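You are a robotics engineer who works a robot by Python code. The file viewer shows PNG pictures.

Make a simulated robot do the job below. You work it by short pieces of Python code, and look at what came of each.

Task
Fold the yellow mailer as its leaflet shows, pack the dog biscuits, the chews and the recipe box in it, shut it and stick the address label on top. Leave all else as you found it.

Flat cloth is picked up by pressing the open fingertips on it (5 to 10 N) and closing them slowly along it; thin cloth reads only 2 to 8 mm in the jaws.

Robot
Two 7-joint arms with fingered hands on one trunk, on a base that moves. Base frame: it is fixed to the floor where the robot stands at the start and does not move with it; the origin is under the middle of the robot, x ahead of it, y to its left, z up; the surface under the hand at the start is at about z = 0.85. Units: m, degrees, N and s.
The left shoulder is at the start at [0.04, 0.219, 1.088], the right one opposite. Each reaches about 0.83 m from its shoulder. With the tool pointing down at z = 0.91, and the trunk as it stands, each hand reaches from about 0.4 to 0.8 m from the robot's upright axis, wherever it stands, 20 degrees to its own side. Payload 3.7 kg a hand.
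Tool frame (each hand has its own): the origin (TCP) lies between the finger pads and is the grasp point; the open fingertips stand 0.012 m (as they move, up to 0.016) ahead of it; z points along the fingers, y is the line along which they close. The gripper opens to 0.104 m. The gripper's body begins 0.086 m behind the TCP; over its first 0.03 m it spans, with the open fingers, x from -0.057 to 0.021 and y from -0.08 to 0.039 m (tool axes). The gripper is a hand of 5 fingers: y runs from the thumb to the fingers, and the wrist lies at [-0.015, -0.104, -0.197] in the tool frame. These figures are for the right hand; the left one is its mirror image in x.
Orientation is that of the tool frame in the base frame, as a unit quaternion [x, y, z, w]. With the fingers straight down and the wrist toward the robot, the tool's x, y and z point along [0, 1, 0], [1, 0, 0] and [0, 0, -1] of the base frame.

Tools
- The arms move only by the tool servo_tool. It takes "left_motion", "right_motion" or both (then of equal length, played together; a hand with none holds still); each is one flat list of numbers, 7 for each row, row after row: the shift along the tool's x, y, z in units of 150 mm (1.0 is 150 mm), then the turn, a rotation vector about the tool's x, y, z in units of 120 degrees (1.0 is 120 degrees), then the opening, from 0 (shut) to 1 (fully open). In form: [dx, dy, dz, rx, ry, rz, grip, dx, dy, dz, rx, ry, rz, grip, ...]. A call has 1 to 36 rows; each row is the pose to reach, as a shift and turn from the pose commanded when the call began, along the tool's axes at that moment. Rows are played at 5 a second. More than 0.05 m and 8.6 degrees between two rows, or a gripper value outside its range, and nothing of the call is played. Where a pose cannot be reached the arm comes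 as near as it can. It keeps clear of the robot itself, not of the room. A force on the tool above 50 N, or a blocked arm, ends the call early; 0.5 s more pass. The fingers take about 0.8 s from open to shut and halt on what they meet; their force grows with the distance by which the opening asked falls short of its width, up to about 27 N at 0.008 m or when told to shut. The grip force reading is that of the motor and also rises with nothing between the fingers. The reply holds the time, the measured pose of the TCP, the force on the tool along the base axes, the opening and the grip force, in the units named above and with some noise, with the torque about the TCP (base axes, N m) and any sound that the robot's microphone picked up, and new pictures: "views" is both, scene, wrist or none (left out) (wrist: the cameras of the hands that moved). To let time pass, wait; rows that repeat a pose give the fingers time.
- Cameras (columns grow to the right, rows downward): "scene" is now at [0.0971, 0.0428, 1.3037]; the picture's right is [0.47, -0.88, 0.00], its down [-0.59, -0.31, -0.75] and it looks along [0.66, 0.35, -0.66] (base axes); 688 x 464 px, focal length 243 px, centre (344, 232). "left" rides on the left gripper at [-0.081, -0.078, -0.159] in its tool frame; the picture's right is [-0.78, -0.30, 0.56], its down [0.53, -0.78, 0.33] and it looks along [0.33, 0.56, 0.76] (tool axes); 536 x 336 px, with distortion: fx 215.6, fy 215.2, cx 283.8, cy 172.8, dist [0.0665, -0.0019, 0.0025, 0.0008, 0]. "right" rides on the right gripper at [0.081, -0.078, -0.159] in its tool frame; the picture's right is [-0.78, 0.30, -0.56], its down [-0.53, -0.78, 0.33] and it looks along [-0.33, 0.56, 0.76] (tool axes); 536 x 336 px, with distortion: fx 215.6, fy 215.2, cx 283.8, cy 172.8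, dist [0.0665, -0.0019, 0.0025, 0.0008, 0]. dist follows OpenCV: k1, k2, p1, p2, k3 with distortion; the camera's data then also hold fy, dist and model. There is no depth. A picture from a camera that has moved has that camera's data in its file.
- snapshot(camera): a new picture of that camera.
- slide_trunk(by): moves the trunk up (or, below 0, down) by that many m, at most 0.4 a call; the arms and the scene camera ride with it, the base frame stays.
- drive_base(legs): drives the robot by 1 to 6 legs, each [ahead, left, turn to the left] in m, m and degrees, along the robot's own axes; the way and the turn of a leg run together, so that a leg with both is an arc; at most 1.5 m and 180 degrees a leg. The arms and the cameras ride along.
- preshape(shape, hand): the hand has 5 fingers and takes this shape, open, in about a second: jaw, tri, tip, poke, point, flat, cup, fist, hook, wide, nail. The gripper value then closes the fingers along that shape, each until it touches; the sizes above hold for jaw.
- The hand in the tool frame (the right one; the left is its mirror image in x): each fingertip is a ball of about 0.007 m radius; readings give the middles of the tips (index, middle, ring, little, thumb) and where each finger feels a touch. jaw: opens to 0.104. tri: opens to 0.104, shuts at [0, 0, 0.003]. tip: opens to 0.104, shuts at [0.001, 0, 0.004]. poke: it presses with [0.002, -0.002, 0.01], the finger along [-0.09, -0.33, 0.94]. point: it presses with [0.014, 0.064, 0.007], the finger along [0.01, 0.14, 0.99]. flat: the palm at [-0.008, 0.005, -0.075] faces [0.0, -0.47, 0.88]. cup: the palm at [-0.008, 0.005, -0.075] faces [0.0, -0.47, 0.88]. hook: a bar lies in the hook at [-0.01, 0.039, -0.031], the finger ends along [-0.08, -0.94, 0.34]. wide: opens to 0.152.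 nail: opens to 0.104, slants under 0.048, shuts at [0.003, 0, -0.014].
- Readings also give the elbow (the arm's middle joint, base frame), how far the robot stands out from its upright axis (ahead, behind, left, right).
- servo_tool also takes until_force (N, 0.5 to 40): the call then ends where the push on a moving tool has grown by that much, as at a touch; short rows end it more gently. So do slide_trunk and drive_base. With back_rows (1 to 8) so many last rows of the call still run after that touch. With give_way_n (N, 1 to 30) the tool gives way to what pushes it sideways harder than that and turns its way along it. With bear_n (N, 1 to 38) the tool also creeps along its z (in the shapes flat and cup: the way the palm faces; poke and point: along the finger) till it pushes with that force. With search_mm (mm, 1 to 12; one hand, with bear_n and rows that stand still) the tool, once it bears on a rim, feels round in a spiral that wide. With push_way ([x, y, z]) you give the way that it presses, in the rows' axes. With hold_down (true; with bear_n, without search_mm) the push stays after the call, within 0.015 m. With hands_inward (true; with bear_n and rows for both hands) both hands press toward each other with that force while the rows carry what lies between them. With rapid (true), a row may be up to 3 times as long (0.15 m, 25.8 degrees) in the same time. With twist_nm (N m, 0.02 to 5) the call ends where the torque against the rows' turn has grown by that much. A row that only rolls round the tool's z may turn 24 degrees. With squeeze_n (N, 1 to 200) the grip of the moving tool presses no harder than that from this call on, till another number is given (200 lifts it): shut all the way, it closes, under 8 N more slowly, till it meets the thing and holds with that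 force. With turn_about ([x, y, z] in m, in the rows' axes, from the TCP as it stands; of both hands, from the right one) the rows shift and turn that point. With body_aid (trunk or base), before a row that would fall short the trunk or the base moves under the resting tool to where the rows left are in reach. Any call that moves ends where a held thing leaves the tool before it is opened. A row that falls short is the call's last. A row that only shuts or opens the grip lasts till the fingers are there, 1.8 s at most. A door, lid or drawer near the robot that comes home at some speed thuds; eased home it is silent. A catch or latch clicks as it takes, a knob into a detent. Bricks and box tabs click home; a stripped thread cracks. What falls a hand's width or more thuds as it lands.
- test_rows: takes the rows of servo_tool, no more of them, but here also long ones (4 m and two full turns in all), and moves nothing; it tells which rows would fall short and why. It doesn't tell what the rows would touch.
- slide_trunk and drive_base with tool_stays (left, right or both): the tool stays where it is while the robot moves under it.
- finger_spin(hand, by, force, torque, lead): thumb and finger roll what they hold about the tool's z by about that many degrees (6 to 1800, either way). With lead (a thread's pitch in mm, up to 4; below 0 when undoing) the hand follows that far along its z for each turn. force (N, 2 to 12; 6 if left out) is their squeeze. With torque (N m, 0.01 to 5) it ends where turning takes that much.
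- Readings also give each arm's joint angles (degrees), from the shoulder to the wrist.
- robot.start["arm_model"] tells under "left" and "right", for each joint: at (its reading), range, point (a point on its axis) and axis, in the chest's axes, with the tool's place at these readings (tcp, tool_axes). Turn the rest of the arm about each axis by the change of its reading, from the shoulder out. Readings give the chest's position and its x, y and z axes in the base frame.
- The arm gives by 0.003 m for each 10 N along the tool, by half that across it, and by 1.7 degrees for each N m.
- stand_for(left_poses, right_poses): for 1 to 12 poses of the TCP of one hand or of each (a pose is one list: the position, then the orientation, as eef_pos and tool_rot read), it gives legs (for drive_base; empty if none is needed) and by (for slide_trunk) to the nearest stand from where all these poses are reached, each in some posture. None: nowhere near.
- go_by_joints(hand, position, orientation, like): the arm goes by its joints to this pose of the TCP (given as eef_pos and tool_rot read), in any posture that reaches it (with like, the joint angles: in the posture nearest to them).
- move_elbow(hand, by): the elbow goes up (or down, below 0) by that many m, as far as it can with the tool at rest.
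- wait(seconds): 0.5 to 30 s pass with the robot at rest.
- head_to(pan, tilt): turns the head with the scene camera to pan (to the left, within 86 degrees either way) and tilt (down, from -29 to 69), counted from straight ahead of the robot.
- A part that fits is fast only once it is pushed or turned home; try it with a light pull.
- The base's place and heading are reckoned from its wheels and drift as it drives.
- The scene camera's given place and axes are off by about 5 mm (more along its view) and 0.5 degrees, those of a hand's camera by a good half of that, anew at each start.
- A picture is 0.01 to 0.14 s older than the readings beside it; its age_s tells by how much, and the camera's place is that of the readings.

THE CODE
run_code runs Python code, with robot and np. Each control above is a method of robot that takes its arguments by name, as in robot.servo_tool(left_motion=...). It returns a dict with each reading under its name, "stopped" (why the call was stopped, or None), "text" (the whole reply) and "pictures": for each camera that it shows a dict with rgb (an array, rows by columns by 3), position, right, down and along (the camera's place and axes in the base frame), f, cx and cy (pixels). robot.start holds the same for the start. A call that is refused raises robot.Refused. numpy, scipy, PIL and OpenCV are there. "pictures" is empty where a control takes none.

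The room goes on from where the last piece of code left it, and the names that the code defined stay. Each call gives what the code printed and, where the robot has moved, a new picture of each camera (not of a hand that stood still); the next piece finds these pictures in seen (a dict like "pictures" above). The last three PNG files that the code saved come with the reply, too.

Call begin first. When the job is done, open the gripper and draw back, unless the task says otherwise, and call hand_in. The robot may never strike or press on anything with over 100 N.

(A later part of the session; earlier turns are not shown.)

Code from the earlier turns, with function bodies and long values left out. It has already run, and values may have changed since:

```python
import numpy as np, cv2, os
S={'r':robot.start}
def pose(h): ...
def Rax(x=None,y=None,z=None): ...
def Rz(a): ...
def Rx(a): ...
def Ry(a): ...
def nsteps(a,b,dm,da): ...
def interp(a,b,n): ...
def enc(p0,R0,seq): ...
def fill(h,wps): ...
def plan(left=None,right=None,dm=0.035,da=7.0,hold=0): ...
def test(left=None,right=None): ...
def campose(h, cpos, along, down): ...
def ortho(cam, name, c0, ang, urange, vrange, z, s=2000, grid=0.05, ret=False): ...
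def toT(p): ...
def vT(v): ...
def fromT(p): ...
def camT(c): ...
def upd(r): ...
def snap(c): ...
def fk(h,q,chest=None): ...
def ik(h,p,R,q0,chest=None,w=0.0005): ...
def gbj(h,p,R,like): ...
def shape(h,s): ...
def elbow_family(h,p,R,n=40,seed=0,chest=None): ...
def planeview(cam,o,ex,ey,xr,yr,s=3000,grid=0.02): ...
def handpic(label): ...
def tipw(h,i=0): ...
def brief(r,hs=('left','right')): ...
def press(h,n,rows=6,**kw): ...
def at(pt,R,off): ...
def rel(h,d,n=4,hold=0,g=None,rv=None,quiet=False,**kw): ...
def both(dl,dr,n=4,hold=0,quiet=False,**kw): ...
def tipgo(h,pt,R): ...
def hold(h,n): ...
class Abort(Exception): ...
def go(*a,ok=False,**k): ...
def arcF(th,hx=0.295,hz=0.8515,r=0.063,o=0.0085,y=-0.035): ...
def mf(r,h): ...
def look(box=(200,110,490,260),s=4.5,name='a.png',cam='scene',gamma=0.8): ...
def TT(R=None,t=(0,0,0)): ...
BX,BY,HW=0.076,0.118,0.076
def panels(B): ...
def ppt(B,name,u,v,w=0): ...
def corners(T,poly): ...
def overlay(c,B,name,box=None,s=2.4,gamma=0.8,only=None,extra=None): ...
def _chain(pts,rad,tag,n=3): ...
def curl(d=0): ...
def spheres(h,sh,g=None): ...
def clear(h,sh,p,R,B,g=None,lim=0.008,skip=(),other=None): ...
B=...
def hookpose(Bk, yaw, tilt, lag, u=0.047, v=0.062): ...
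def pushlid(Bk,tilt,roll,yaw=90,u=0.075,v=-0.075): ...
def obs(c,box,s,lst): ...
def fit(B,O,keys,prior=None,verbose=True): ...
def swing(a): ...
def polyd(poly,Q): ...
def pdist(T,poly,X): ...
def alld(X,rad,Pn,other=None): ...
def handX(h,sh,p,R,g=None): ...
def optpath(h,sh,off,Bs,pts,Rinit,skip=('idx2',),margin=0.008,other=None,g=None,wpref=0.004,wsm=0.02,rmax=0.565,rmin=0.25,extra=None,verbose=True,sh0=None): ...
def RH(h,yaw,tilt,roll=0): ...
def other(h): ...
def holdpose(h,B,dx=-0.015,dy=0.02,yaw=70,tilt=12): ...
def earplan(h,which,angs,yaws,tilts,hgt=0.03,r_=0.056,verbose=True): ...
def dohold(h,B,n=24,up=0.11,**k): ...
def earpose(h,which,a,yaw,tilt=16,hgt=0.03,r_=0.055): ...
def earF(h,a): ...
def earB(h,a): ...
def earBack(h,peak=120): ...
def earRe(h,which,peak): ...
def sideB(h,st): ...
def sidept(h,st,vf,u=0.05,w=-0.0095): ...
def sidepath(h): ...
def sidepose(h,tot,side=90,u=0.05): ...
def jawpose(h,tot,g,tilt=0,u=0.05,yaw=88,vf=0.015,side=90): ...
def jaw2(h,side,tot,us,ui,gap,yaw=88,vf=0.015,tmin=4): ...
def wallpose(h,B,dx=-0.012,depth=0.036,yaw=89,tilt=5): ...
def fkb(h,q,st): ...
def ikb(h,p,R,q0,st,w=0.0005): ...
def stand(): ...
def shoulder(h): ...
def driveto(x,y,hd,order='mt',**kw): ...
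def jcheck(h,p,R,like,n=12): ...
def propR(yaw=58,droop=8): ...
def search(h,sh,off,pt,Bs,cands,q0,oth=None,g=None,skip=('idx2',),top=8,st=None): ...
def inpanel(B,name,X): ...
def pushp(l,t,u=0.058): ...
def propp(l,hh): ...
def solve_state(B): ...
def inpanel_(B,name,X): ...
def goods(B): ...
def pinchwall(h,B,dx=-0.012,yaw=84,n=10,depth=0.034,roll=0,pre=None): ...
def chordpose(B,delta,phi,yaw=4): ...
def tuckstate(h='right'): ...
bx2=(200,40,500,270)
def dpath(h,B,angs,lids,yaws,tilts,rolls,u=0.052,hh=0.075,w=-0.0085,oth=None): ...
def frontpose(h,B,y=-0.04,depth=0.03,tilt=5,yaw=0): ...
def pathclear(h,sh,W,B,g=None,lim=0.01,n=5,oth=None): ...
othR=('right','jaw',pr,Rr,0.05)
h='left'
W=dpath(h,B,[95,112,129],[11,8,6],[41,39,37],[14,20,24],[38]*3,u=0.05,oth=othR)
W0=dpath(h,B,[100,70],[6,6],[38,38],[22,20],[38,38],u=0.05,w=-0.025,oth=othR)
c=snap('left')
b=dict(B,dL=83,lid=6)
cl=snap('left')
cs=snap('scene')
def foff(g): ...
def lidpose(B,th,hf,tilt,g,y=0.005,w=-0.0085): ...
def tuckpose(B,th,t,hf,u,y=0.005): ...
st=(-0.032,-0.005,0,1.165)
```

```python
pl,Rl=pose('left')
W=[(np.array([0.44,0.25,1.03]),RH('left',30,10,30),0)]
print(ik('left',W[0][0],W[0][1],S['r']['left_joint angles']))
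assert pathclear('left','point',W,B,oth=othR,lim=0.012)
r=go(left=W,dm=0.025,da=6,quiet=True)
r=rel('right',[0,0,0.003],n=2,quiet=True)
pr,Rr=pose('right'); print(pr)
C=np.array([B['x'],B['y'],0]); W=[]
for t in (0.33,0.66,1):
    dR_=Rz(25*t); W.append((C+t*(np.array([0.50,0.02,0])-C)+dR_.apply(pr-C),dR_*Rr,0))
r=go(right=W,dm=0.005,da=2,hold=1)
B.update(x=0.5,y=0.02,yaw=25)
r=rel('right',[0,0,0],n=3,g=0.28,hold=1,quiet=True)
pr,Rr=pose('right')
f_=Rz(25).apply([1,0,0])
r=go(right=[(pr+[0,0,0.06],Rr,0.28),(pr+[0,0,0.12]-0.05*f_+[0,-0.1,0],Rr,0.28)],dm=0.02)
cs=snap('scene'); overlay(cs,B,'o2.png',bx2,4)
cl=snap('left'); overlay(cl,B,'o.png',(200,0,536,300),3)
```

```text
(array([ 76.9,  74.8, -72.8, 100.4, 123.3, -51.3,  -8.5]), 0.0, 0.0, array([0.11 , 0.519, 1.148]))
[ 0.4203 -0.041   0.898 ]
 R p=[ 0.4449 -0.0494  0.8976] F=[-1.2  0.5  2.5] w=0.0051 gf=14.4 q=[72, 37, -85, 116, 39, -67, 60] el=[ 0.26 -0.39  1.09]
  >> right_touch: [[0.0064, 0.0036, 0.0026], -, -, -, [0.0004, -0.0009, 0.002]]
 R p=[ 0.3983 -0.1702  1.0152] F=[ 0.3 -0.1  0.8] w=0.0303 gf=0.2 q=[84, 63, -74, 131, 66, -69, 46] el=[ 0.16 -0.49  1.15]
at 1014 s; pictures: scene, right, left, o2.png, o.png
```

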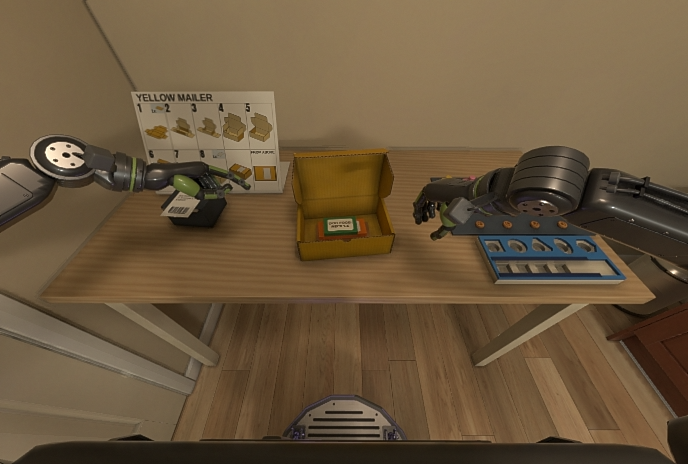

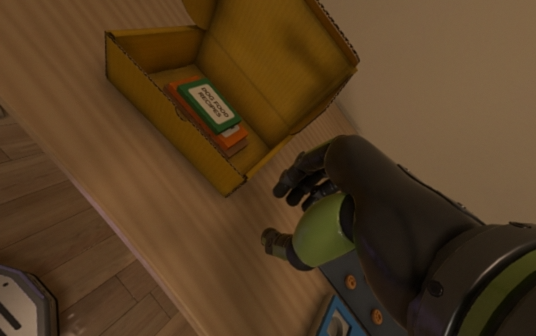

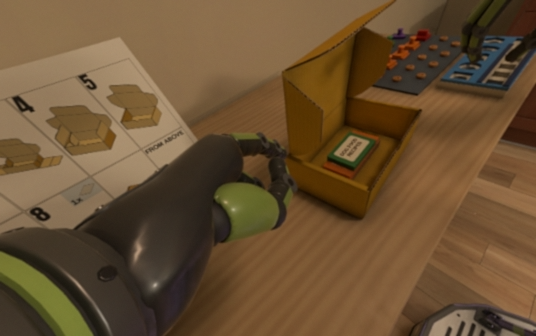

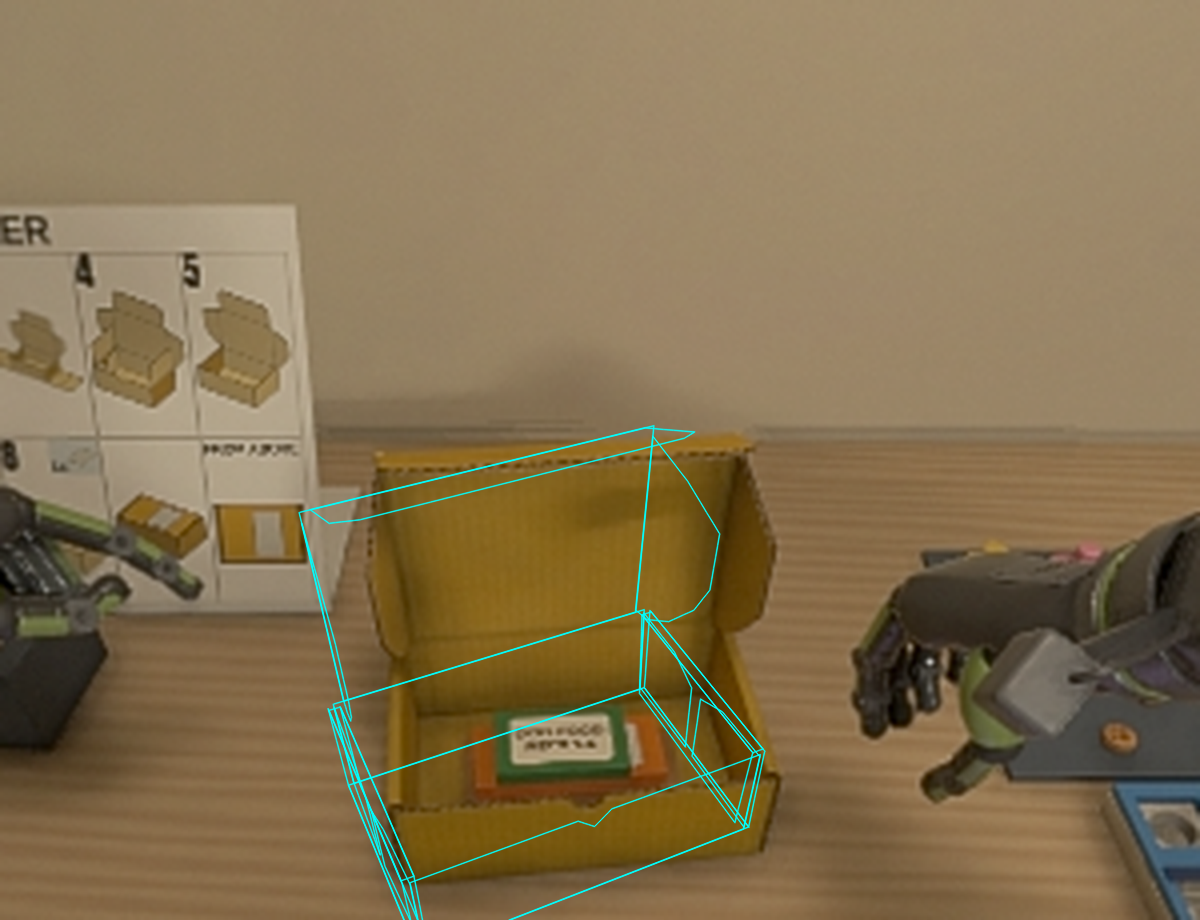

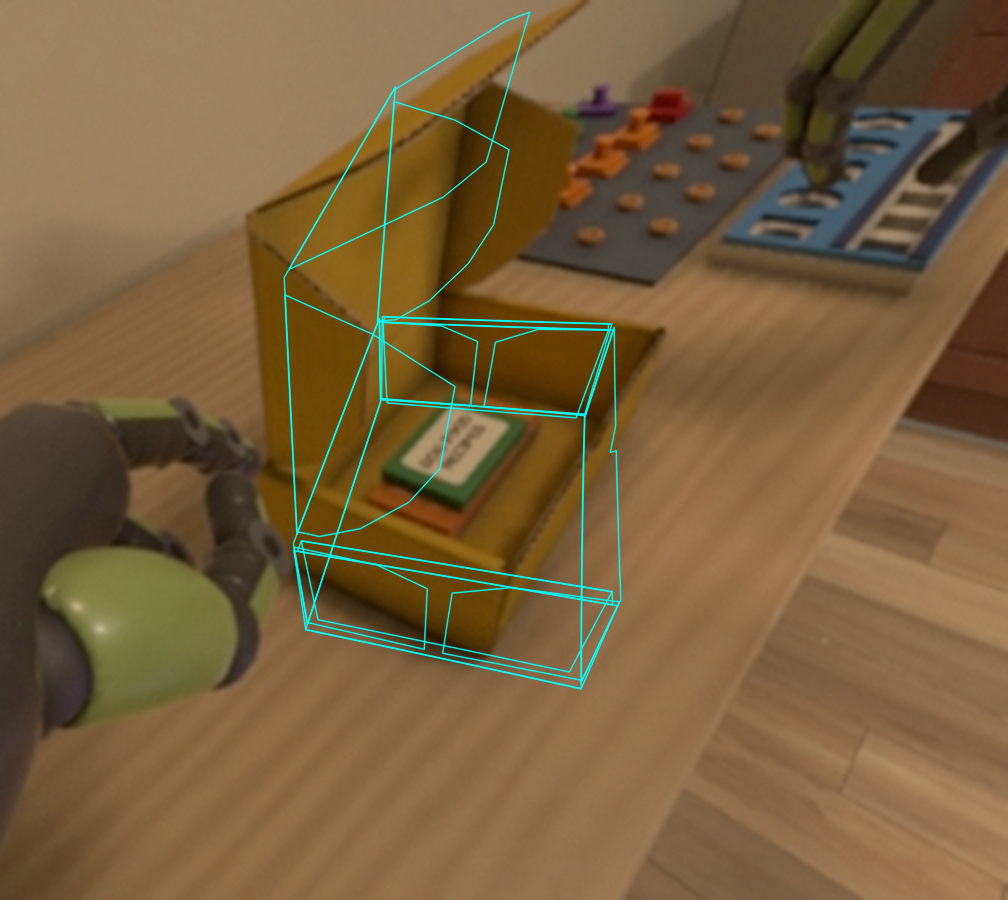

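```python
O=obs(cs,bx2,4,[('front',HW-.011,0,(590,806)),('sR',HW,-BX,(781,776)),('sL',HW,BX,(388,813)),('dR',.068,.113,(776,545)),('dL',.068,-.113,(367,573)),('lid',.148,.107,(377,455)),('sL',0,BX,(400,880)),('sR',0,-BX,(764,850))])
O+=obs(cl,(200,0,536,300),3,[('lid',.148,.107,(249,213)),('sR',HW,-BX,(663,329)),('sL',HW,BX,(506,570)),('sL',0,BX,(492,654)),('dR',.068,.113,(577,127)),('dL',.068,-.113,(369,337))])
B1=fit(dict(B,yaw=7,x=0.515,y=0),O,['x','y','yaw','lid','dR','dL'])
B.update(B1); goods(B)
for st in [(-0.032,-0.005,0,1.165),(0.0,-0.005,0,1.165),(0.0,0.02,-8,1.165)]:
    Bt=B; print(st); q=[85,30,-85,110,40,-90,80]
    p,R,g=lidpose(Bt,4.5,0.128,10,1); q,*o=ikb('right',p+[0,0,0.08],R,q,st); print('  above',q,o)
    for th,tl in ((4.5,0),(50,5)):
        p,R,g=lidpose(Bt,th,0.125,tl,1); q,*o=ikb('right',p,R,q,st); print('  ',th,p.round(3),q,o)
    for th,t in ((52,65),(56,106),(66,106)):
        p,R,g,tl=tuckpose(Bt,th,t,0.115,0.045); q,*o=ikb('right',p,R,q,st); print('  ',th,t,p.round(3),round(g,2),round(tl),q,o)
    p,R,g=lidpose(Bt,90,0.12,25,0.8); q,*o=ikb('right',p,R,q,st); print('  90',p.round(3),q,o)
    for ro in (0,-8):
        R=Rz(B['yaw'])*RH('left',90,0,ro); p=ppt(Bt,'base',0.0775+0.007+0.008,0.01,0.055)
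        print('  L',ro,R.apply([0,0,1]).round(2),ikb('left',p,R,[85,44,-95,60,119,-50,-52],st))
```

```text
{'x': 0.5184, 'y': -0.0014, 'yaw': 6.6, 'lid': 4.8, 'dR': 80.1, 'dL': 83.8}
 res mm [2.9 2.9 2.  4.7 5.3 0.9 7.8 3.8 4.4 3.5 2.1 4.2 4.5 4. ]
(-0.032, -0.005, 0, 1.165)
  above [98, 15, -74, 88, 54, -88, 63] [0.0, 0.0, array([ 0.32, -0.29,  1.21]), 0.465]
   4.5 [0.537 0.006 1.058] [92, 13, -76, 83, 58, -87, 60] [0.0, 0.0, array([ 0.32, -0.28,  1.18]), 0.482]
   50 [ 0.448 -0.004  1.016] [86, 21, -79, 112, 49, -94, 78] [0.0, 0.0, array([ 0.31, -0.32,  1.15]), 0.377]
   52 65 [ 0.475 -0.001  1.015] 0.58 -2 [87, 18, -77, 100, 55, -92, 70] [0.0, 0.0, array([ 0.31, -0.31,  1.15]), 0.423]
   56 106 [ 0.476 -0.001  0.994] 0.44 27 [79, 23, -88, 118, 16, -90, 87] [0.0, 0.0, array([ 0.3 , -0.33,  1.11]), 0.348]
   66 106 [ 0.467 -0.002  0.972] 0.44 37 [75, 23, -96, 121, -2, -92, 93] [0.0, 0.0, array([ 0.3 , -0.33,  1.08]), 0.334]
  90 [ 0.429 -0.007  0.924] [72, 23, -95, 123, 7, -93, 93] [0.0, 0.0, array([ 0.29, -0.33,  1.07]), 0.326]
  L 0 [ 0.  0. -1.] ([84, -4, -90, 8, 125, -74, -78], 0.0012, 0.4, array([0.32, 0.17, 1.13]), 0.611)
  L -8 [ 0.14  0.02 -0.99] ([85, 10, -93, 40, 120, -58, -67], 0.0, 0.0, array([0.32, 0.25, 1.14]), 0.588)
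(0.0, -0.005, 0, 1.165)
  above [98, 16, -74, 96, 55, -92, 68] [0.0, 0.0, array([ 0.35, -0.3 ,  1.22]), 0.438]
   4.5 [0.537 0.006 1.058] [92, 16, -76, 92, 58, -90, 66] [0.0, 0.0, array([ 0.35, -0.29,  1.18]), 0.454]
   50 [ 0.448 -0.004  1.016] [87, 21, -79, 118, 50, -97, 83] [0.0, 0.0, array([ 0.34, -0.32,  1.15]), 0.35]
   52 65 [ 0.475 -0.001  1.015] 0.58 -2 [87, 19, -77, 107, 56, -95, 76] [0.0, 0.0, array([ 0.35, -0.31,  1.15]), 0.396]
   56 106 [ 0.476 -0.001  0.994] 0.44 27 [81, 22, -91, 124, 17, -95, 91] [0.0, 0.0, array([ 0.34, -0.33,  1.12]), 0.322]
   66 106 [ 0.467 -0.002  0.972] 0.44 37 [77, 22, -100, 127, -1, -99, 97] [0.0, 0.0, array([ 0.33, -0.33,  1.09]), 0.31]
  90 [ 0.429 -0.007  0.924] [73, 22, -99, 128, 7, -99, 97] [0.0, 0.0, array([ 0.33, -0.33,  1.08]), 0.302]
  L 0 [ 0.  0. -1.] ([85, 12, -93, 43, 122, -63, -62], 0.0, 0.0, array([0.35, 0.26, 1.14]), 0.583)
  L -8 [ 0.14  0.02 -0.99] ([86, 18, -96, 57, 116, -52, -57], 0.0, 0.0, array([0.35, 0.29, 1.14]), 0.556)
(0.0, 0.02, -8, 1.165)
  above [98, 11, -74, 91, 56, -87, 62] [0.0, 0.0, array([ 0.31, -0.29,  1.21]), 0.456]
   4.5 [0.537 0.006 1.058] [92, 9, -76, 86, 59, -86, 60] [0.0, 0.0, array([ 0.32, -0.28,  1.18]), 0.473]
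   50 [ 0.448 -0.004  1.016] [87, 17, -79, 114, 49, -93, 77] [0.0, 0.0, array([ 0.3 , -0.32,  1.15]), 0.366]
   52 65 [ 0.475 -0.001  1.015] 0.58 -2 [87, 14, -77, 103, 56, -91, 70] [0.0, 0.0, array([ 0.31, -0.31,  1.15]), 0.413]
   56 106 [ 0.476 -0.001  0.994] 0.44 27 [79, 19, -89, 121, 16, -89, 85] [0.0, 0.0, array([ 0.29, -0.33,  1.11]), 0.336]
   66 106 [ 0.467 -0.002  0.972] 0.44 37 [74, 20, -97, 124, -3, -90, 91] [0.0, 0.0, array([ 0.29, -0.33,  1.08]), 0.322]
  90 [ 0.429 -0.007  0.924] [71, 20, -96, 126, 6, -92, 91] [0.0, 0.0, array([ 0.28, -0.33,  1.06]), 0.313]
  L 0 [ 0.  0. -1.] ([86, 24, -95, 57, 120, -57, -53], 0.0, 0.0, array([0.38, 0.3 , 1.14]), 0.556)
  L -8 [ 0.14  0.02 -0.99] ([88, 28, -98, 67, 113, -48, -49], 0.0, 0.0, array([0.37, 0.32, 1.15]), 0.53)
at 1014 s; pictures: none, as the robot has not moved
```

```python
r=driveto(0.005,0.02,-8,tool_stays='both')
pr,Rr=pose('right'); pl,Rl=pose('left'); othL=('left','point',pl,Rl)
p,R,g=lidpose(B,4.8,0.128,3,1,w=-0.02)
f_=Rz(B['yaw']).apply([1,0,0])
W=[(np.array([0.40,-0.12,1.13]),RH('right',15,8),1),(p+[0,0,0.085]-0.08*f_,R,1),(p+[0,0,0.085],R,1),(p+[0,0,0.03],R,1)]
assert pathclear('right','jaw',W,B,oth=othL,lim=0.01)
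r=go(right=W,dm=0.03,da=6,hold=1)
cs=snap('scene'); overlay(cs,B,'o2.png',(170,40,470,270),4)
cl=snap('left'); overlay(cl,B,'o.png',(200,0,536,300),3,extra=np.array([tipw('right',i) for i in range(5)]))
```

```text
L p=[0.442  0.2473 1.0295] F=[-0.2 -0.2  0.2] w=0.096 gf=0.1 q=[79, 92, -77, 117, 123, -45, -3] el=[0.12 0.55 1.17]
 R p=[ 0.3998 -0.1701  1.0158] F=[ 0.1 -0.  -0.2] w=0.0303 gf=0.1 q=[85, 60, -74, 132, 68, -68, 42] el=[ 0.15 -0.49  1.15]
stand [ 0.006  0.024 -8.     1.164]
 R p=[0.5488 0.009  1.0874] F=[ 0.3 -0.1  0.7] w=0.0979 gf=0.1 q=[100, 11, -81, 87, 64, -82, 62] el=[ 0.31 -0.28  1.22]
at 1021 s; pictures: scene, right, o2.png, o.png
```

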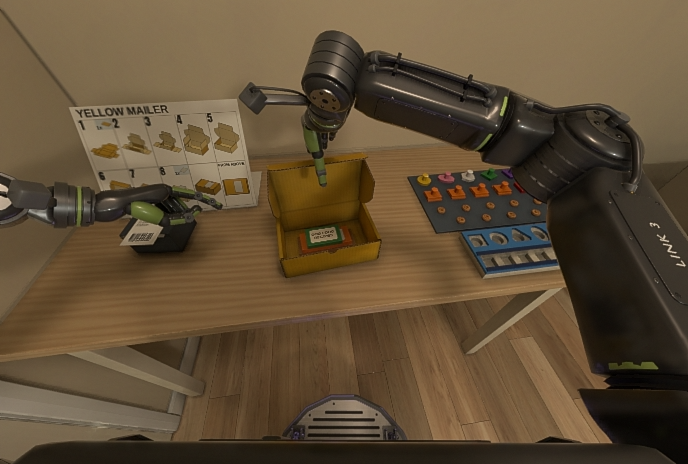

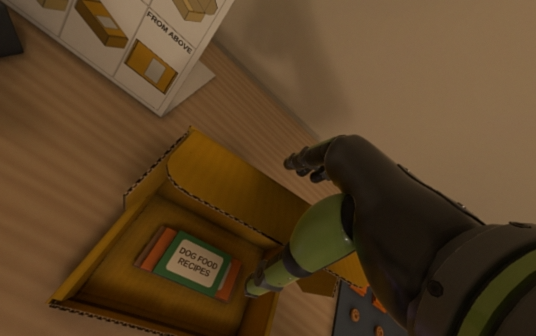

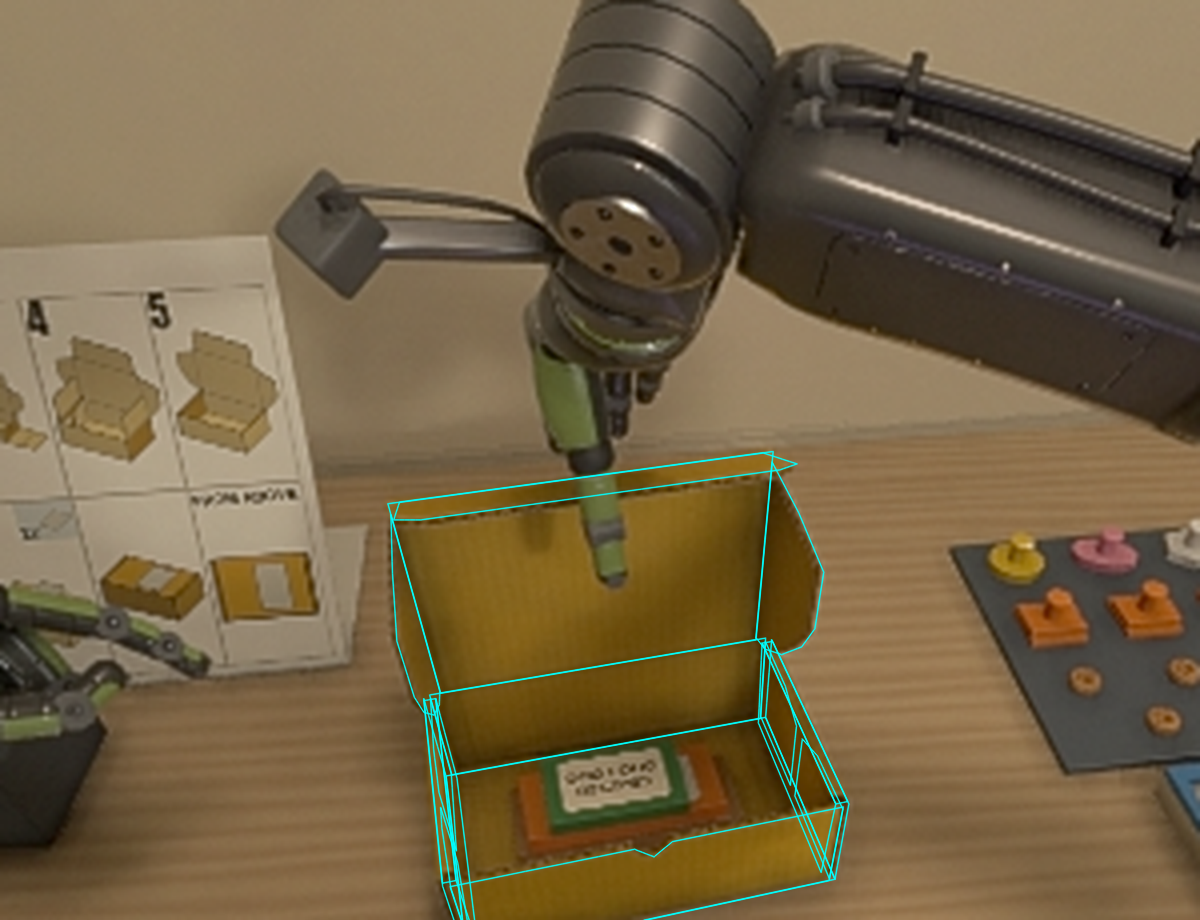

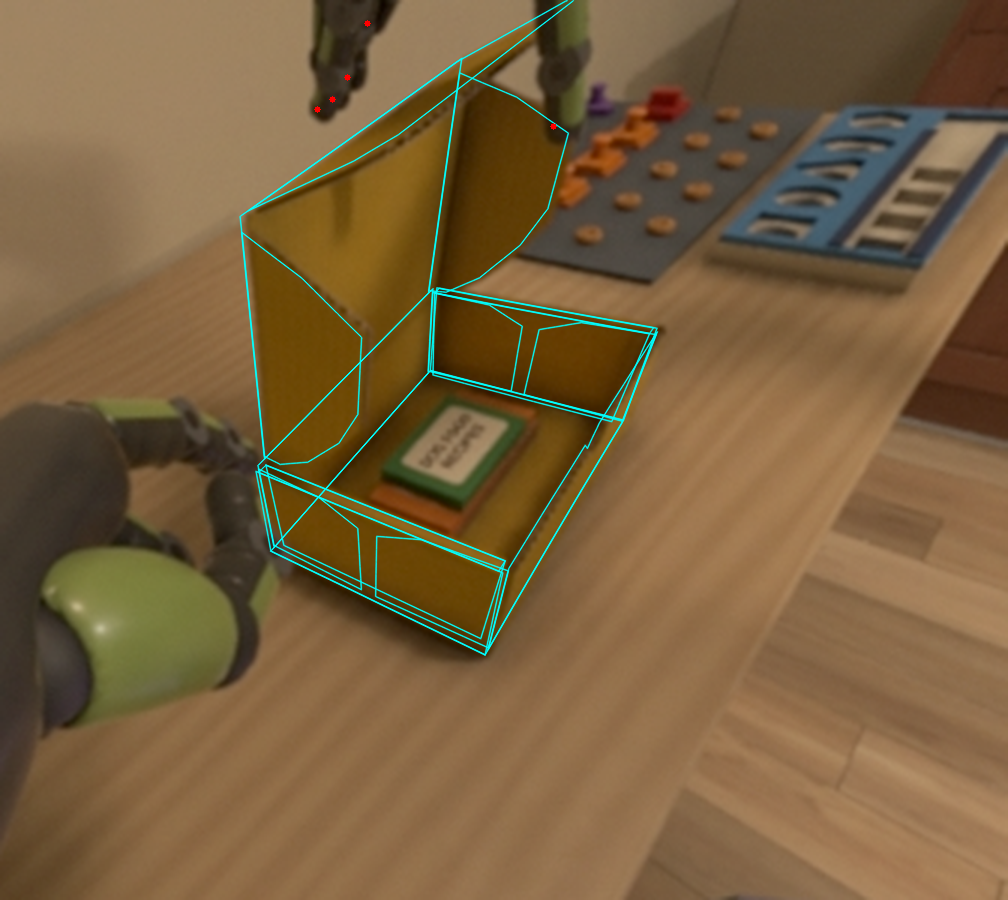

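```python
bx3=(180,100,450,300)
def views(b,lbox=(200,0,536,300)):
    cs=snap('scene'); overlay(cs,b,'o2.png',bx3,4.4)
    cl=snap('left'); overlay(cl,b,'o.png',lbox,3,extra=np.array([tipw('right',i) for i in range(5)]))
    return cs,cl
W=[(p,R,1)]+[lidpose(B,th,0.128,tl,1) for th,tl in ((10,2),(19,0),(28,0))]
r=go(right=W,dm=0.005,da=3,hold=2,until_force=7)
cs,cl=views(dict(B,lid=28))
```

```text
R p=[ 0.4843 -0.0023  1.0535] F=[1.2 0.3 1.4] w=0.0959 gf=0.0 q=[96, 16, -82, 103, 63, -87, 71] el=[ 0.31 -0.31  1.2 ]
  >> left_mean force: [-0.02, 0.37, 0.02] | right_mean force: [1.01, 0.31, 0.83] | right_touch: [[0.006, 0.0498, 0.0048], -, -, -, -]
  off right [-0.0015 -0.0022  0.0031] 0.1
at 1029 s; pictures: scene, right, o2.png, o.png
```

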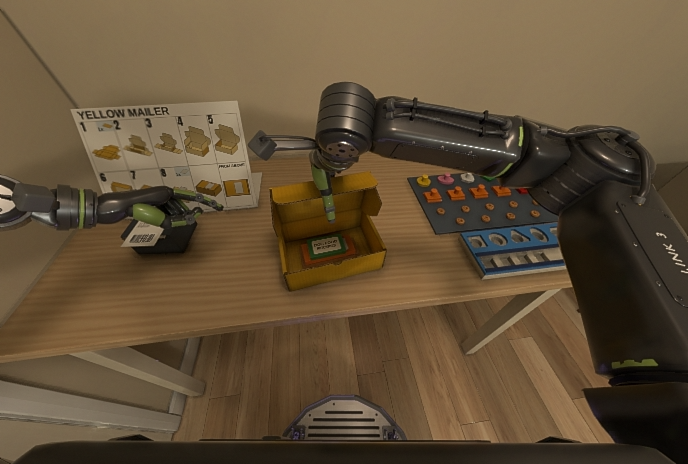

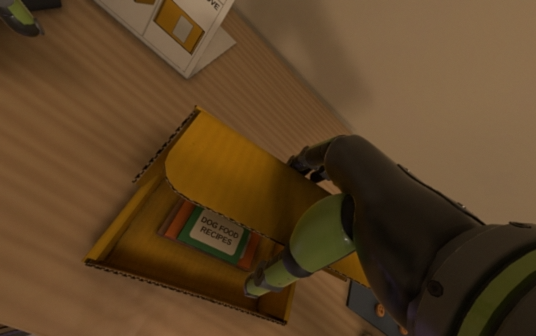

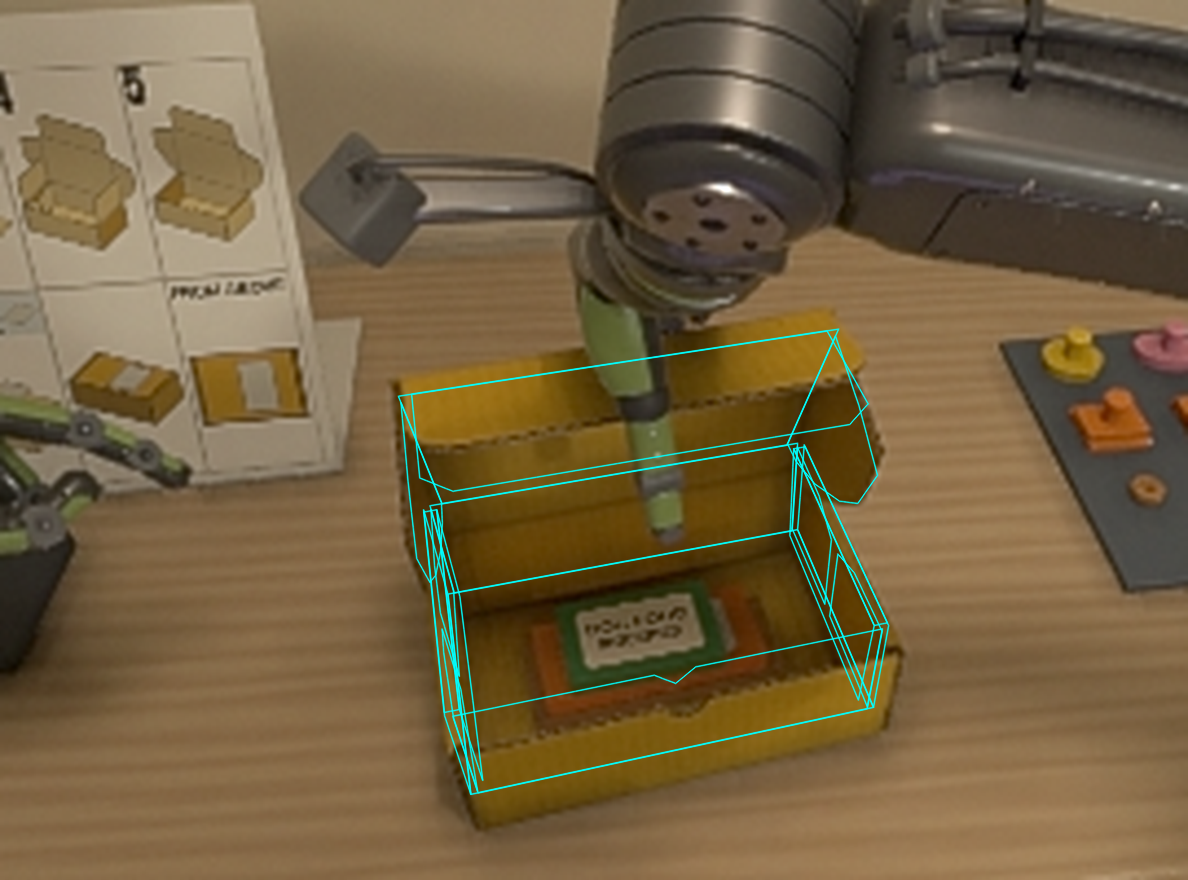

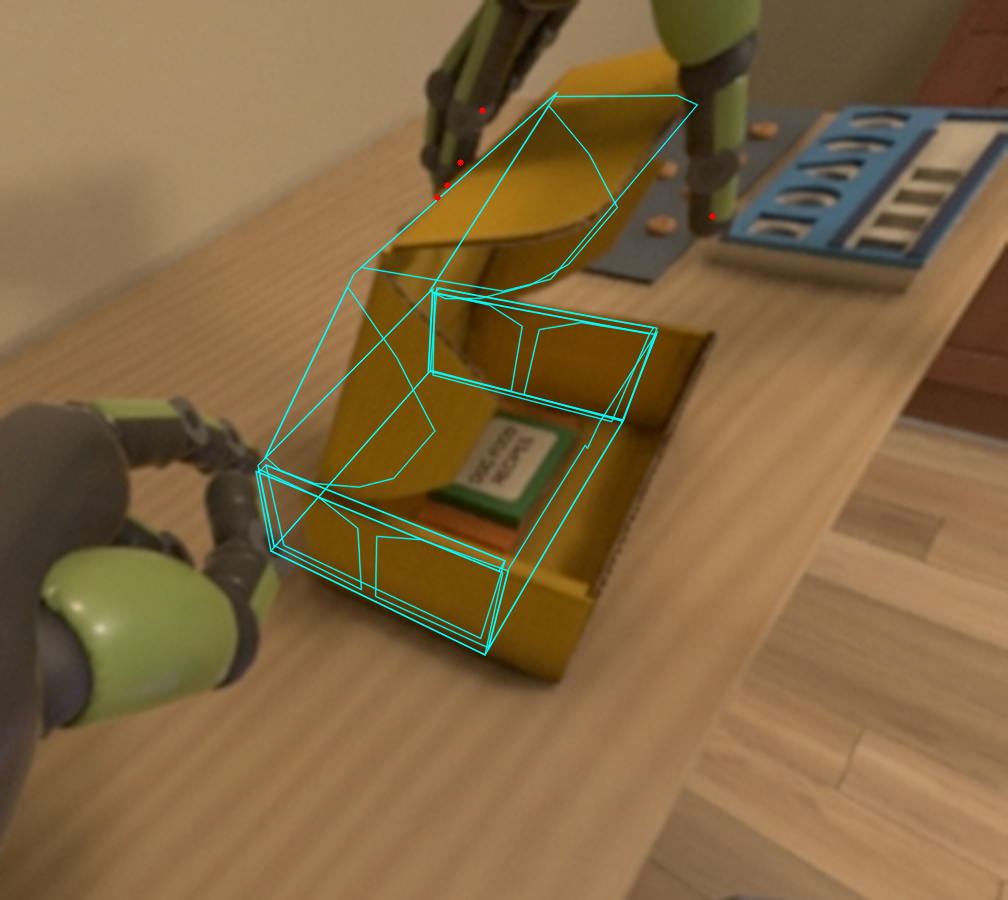

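```python
cs=look((260,165,400,300),8,'a.png',gamma=0.65); cl=look((280,50,460,240),6,'b.png',cam='left',gamma=0.65); cr=look((70,90,320,336),4,'c.png',cam='right',gamma=0.65)
```

```text
at 1032 s; pictures: a.png, b.png, c.png
```

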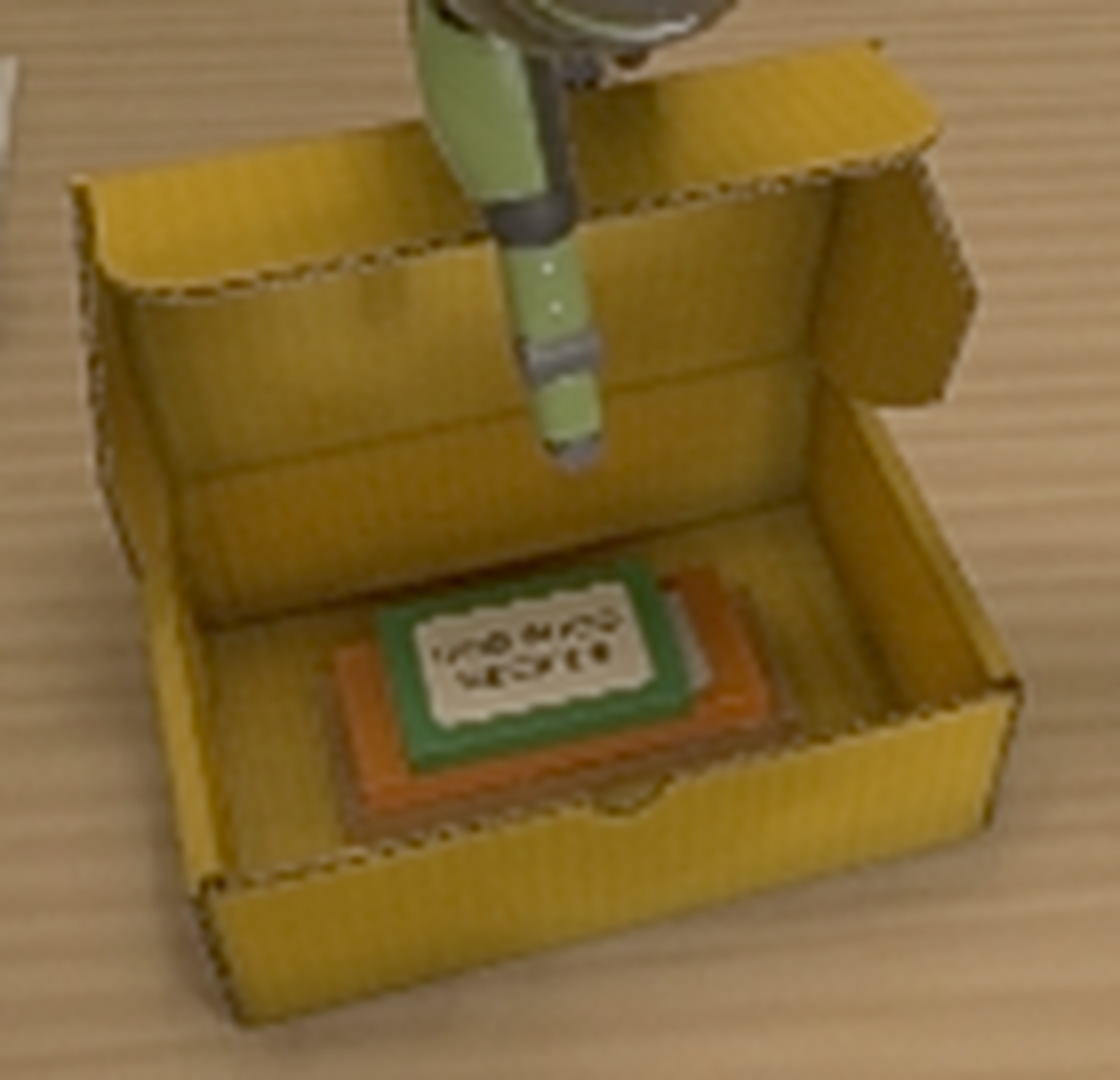

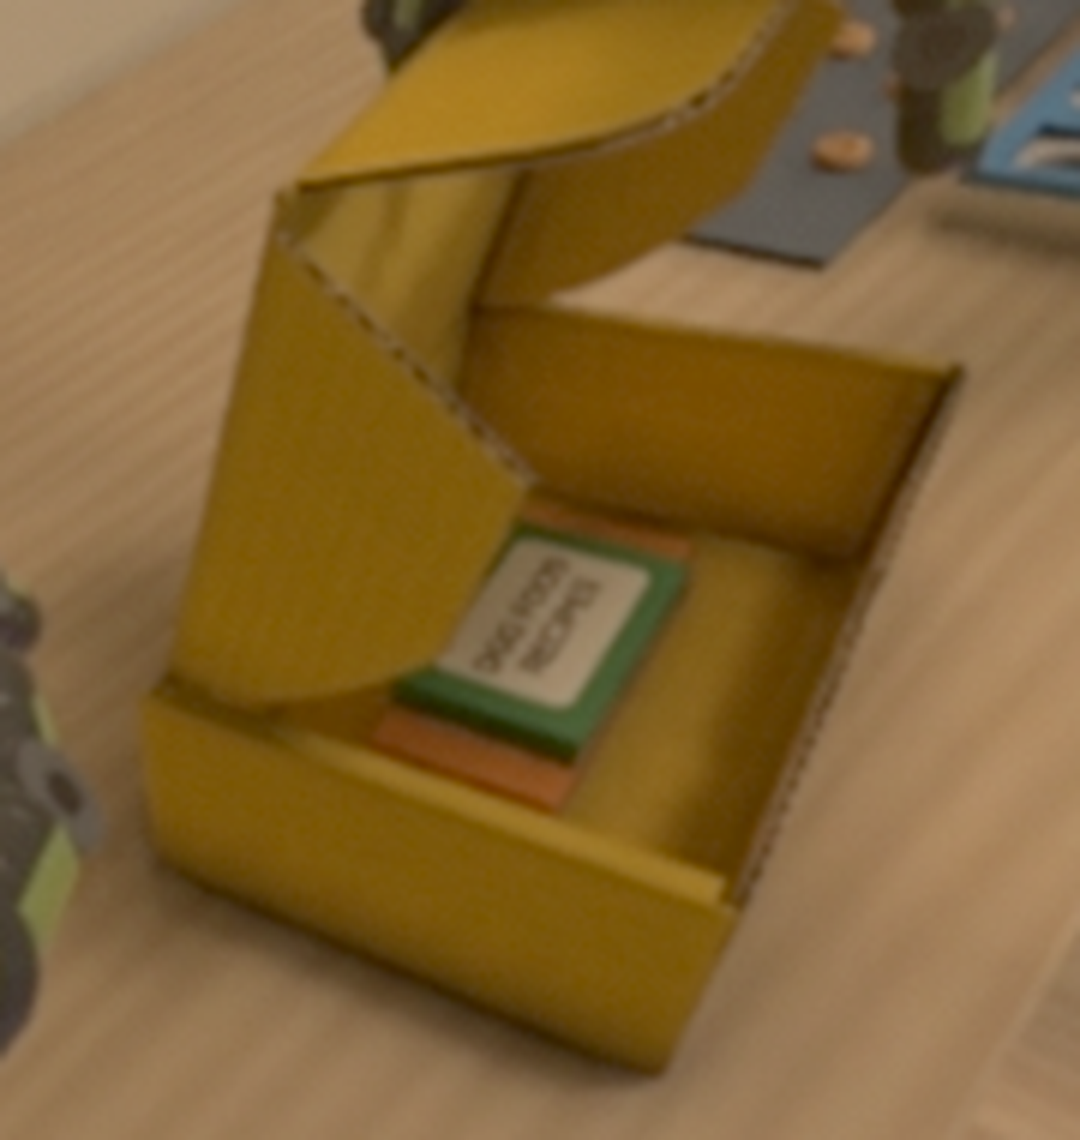

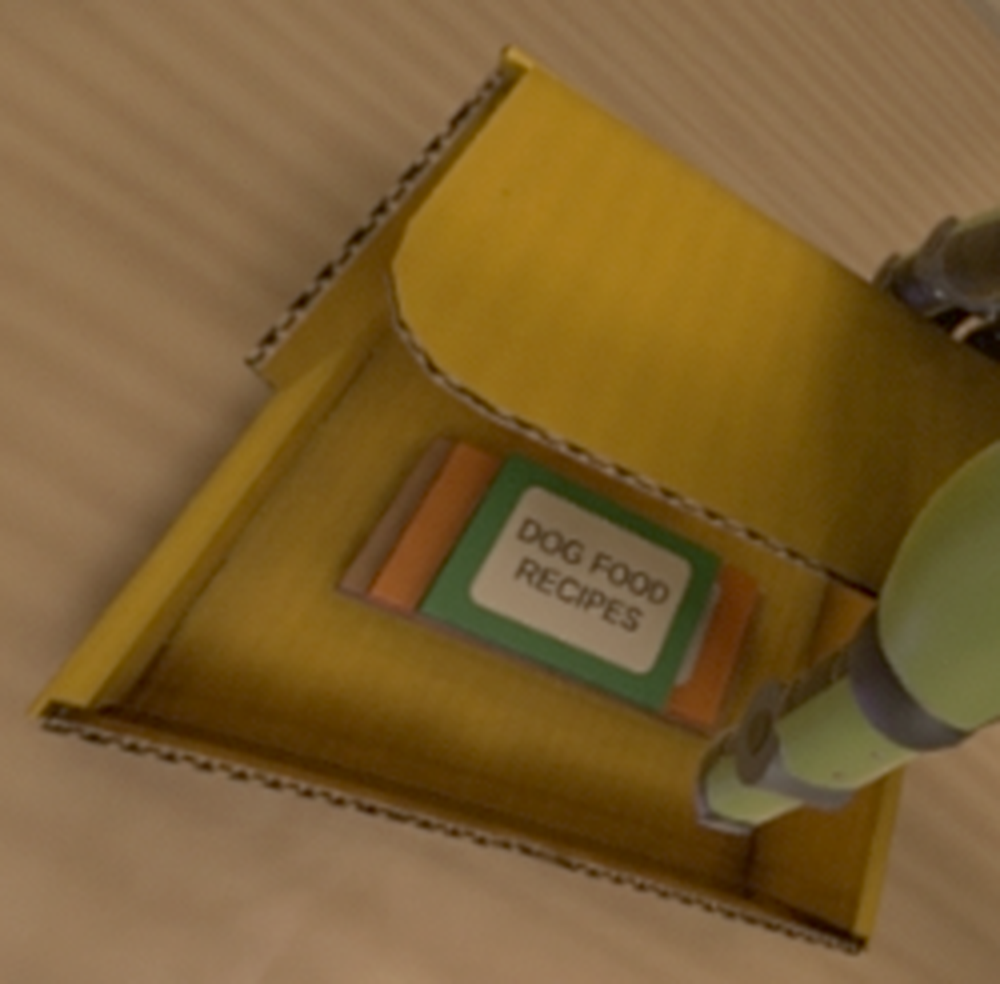

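```python
O=obs(cs,(260,165,400,300),8,[('front',HW-.011,0,(630,812)),('sR',HW,-BX,(1020,685)),('sL',HW,BX,(198,885)),('dR',.068,.113,(975,293)),('lid',.148,.107,(78,180)),('lid',.148,-.107,(880,42)),('sL',0,BX,(245,1025)),('sR',0,-BX,(990,825))])
O+=obs(cl,(280,50,460,240),6,[('lid',.148,.107,(283,192)),('sR',HW,-BX,(962,370)),('sL',HW,BX,(738,910)),('sL',0,BX,(662,1072)),('dL',.068,-.113,(530,485)),('sL',HW,-BX,(145,698))])
O+=obs(cr,(70,90,320,336),4,[('lid',.148,.107,(508,50)),('dL',.068,-.113,(255,360)),('sL',HW,BX,(33,712)),('sR',HW,-BX,(868,948)),('tuck',.072,.088,(440,380))])
B1=fit(dict(B,x=0.49,lid=17),O,['x','y','yaw','lid','dR','dL','tuck'])
B.update(B1); goods(B)
print(inpanel(B,'lid',tipw('right',0)),inpanel(B,'lid',tipw('right',1)))
```

```text
{'x': 0.4835, 'y': -0.0063, 'yaw': 9.8, 'lid': 14.9, 'dR': 80.9, 'dL': 84.5, 'tuck': 60.6}
 res mm [1.7 1.9 5.1 3.1 2.5 1.4 4.8 3.1 3.6 5.2 3.8 2.5 4.2 1.4 1.3 2.7 1.4 1.3 0.7]
[ 0.1233  0.0073 -0.0093] [ 0.1215 -0.0101 -0.0113]
at 1032 s; pictures: none, as the robot has not moved
```

```python
pr,Rr=pose('right'); f_=Rz(B['yaw']).apply([1,0,0])
W=[(pr-0.006*f_+[0,0,-0.005],Rr,1),(pr-0.022*f_+[0,0,-0.015],Rr,1)]
r=go(right=W,dm=0.003,da=3,hold=3,until_force=6)
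cs,cl=views(dict(B,lid=28))
```

```text
R p=[ 0.4623 -0.0053  1.0371] F=[0.5 1.2 1.8] w=0.0962 gf=0.0 q=[95, 18, -82, 109, 61, -88, 75] el=[ 0.31 -0.32  1.2 ]
  >> left_mean force: [-0.02, 0.18, -0.27] | right_mean force: [1.04, 0.38, 1.16] | right_touch: [-, [-0.012, 0.0545, 0.0067], -, -, -]
at 1037 s; pictures: scene, right, o2.png, o.png
```

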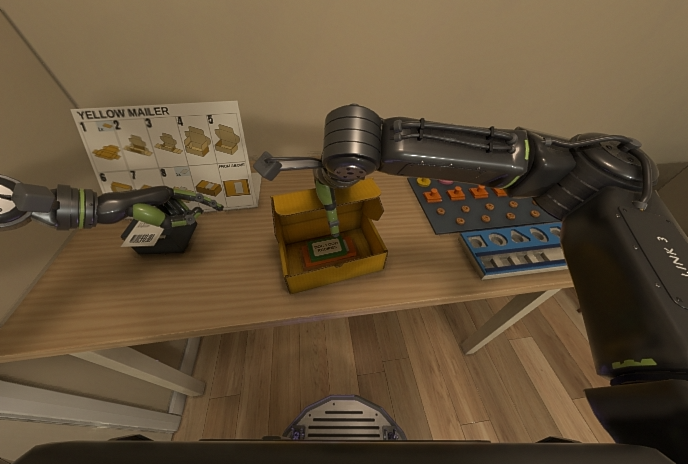

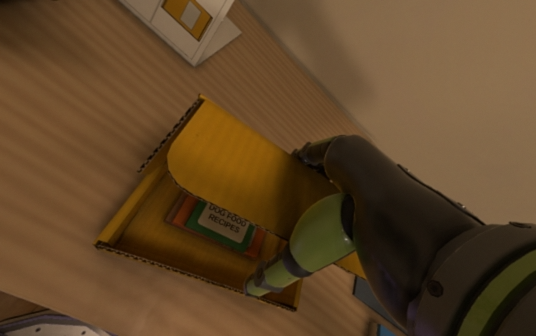

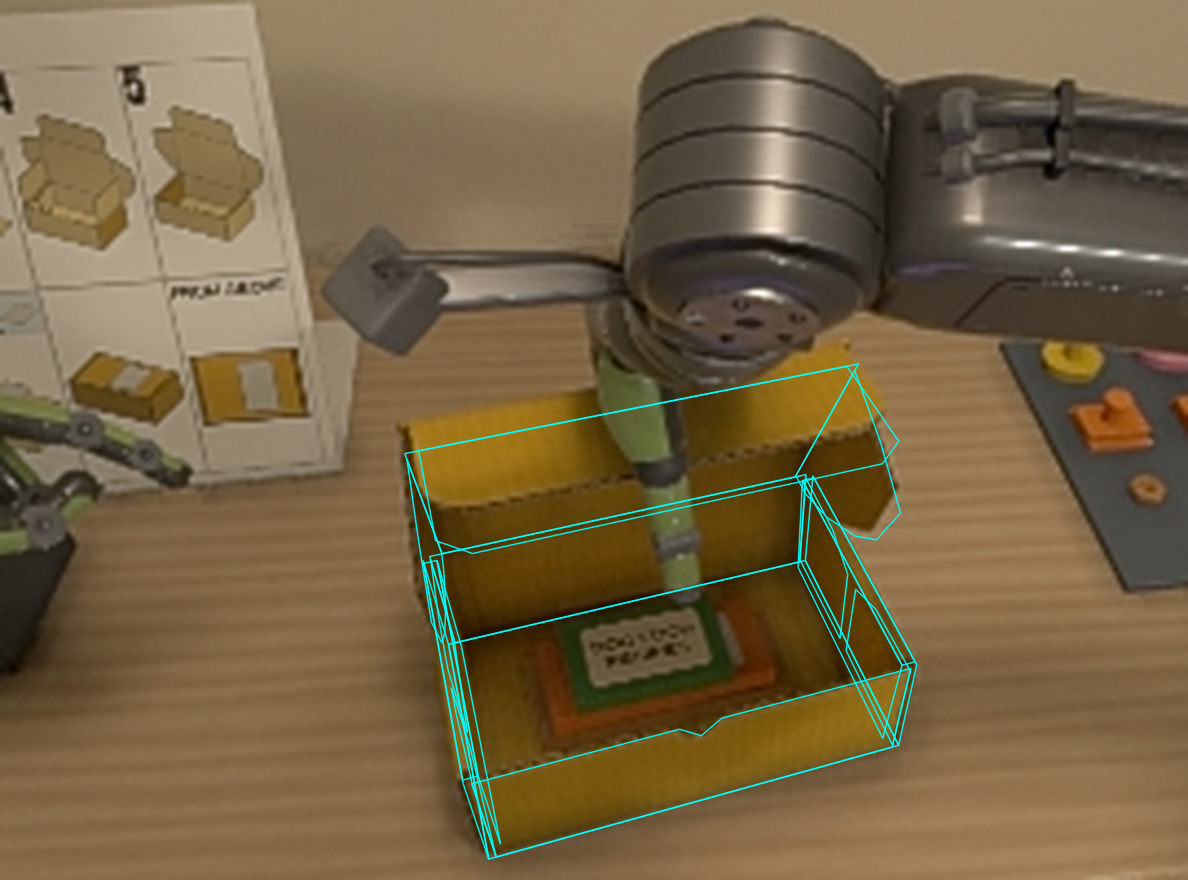

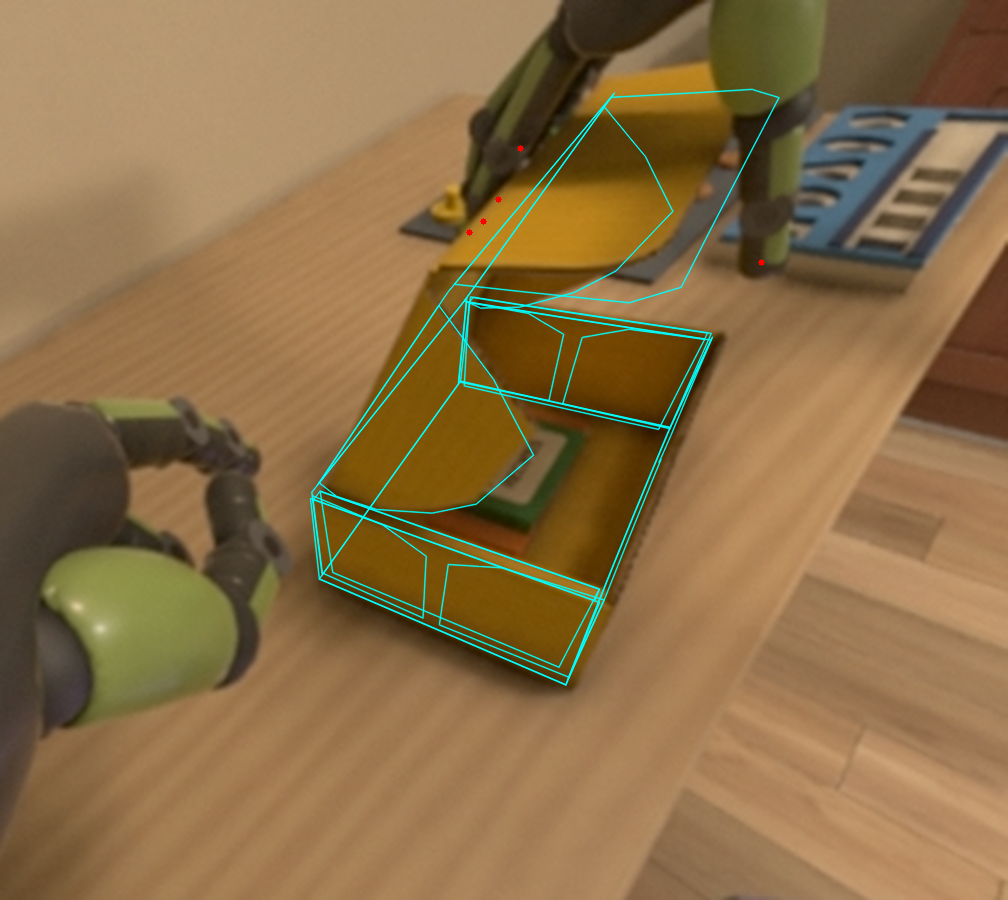

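```python
pr,Rr=pose('right')
W=[(pr-0.014*f_+[0,0,-0.012],Rr,1)]
r=go(right=W,dm=0.003,da=3,hold=3,until_force=5)
cs=look((260,175,400,305),8,'a.png',gamma=0.65); cl=look((290,60,470,245),6,'b.png',cam='left',gamma=0.65); cr=look((70,70,320,316),4,'c.png',cam='right',gamma=0.65)
```

```text
R p=[ 0.4486 -0.0065  1.026 ] F=[2.  0.  2.1] w=0.0944 gf=0.1 q=[94, 19, -83, 112, 60, -89, 78] el=[ 0.3  -0.33  1.19]
  >> left_mean force: [0.14, -0.22, 0.21] | right_mean force: [1.65, 1.02, 3.47] | right_touch: [[0.0051, 0.0518, 0.0054], [-0.0124, 0.0534, 0.0055], -, -, [0.0045, -0.0392, -0.0447]]
at 1043 s; pictures: scene, right, a.png, b.png, c.png
```

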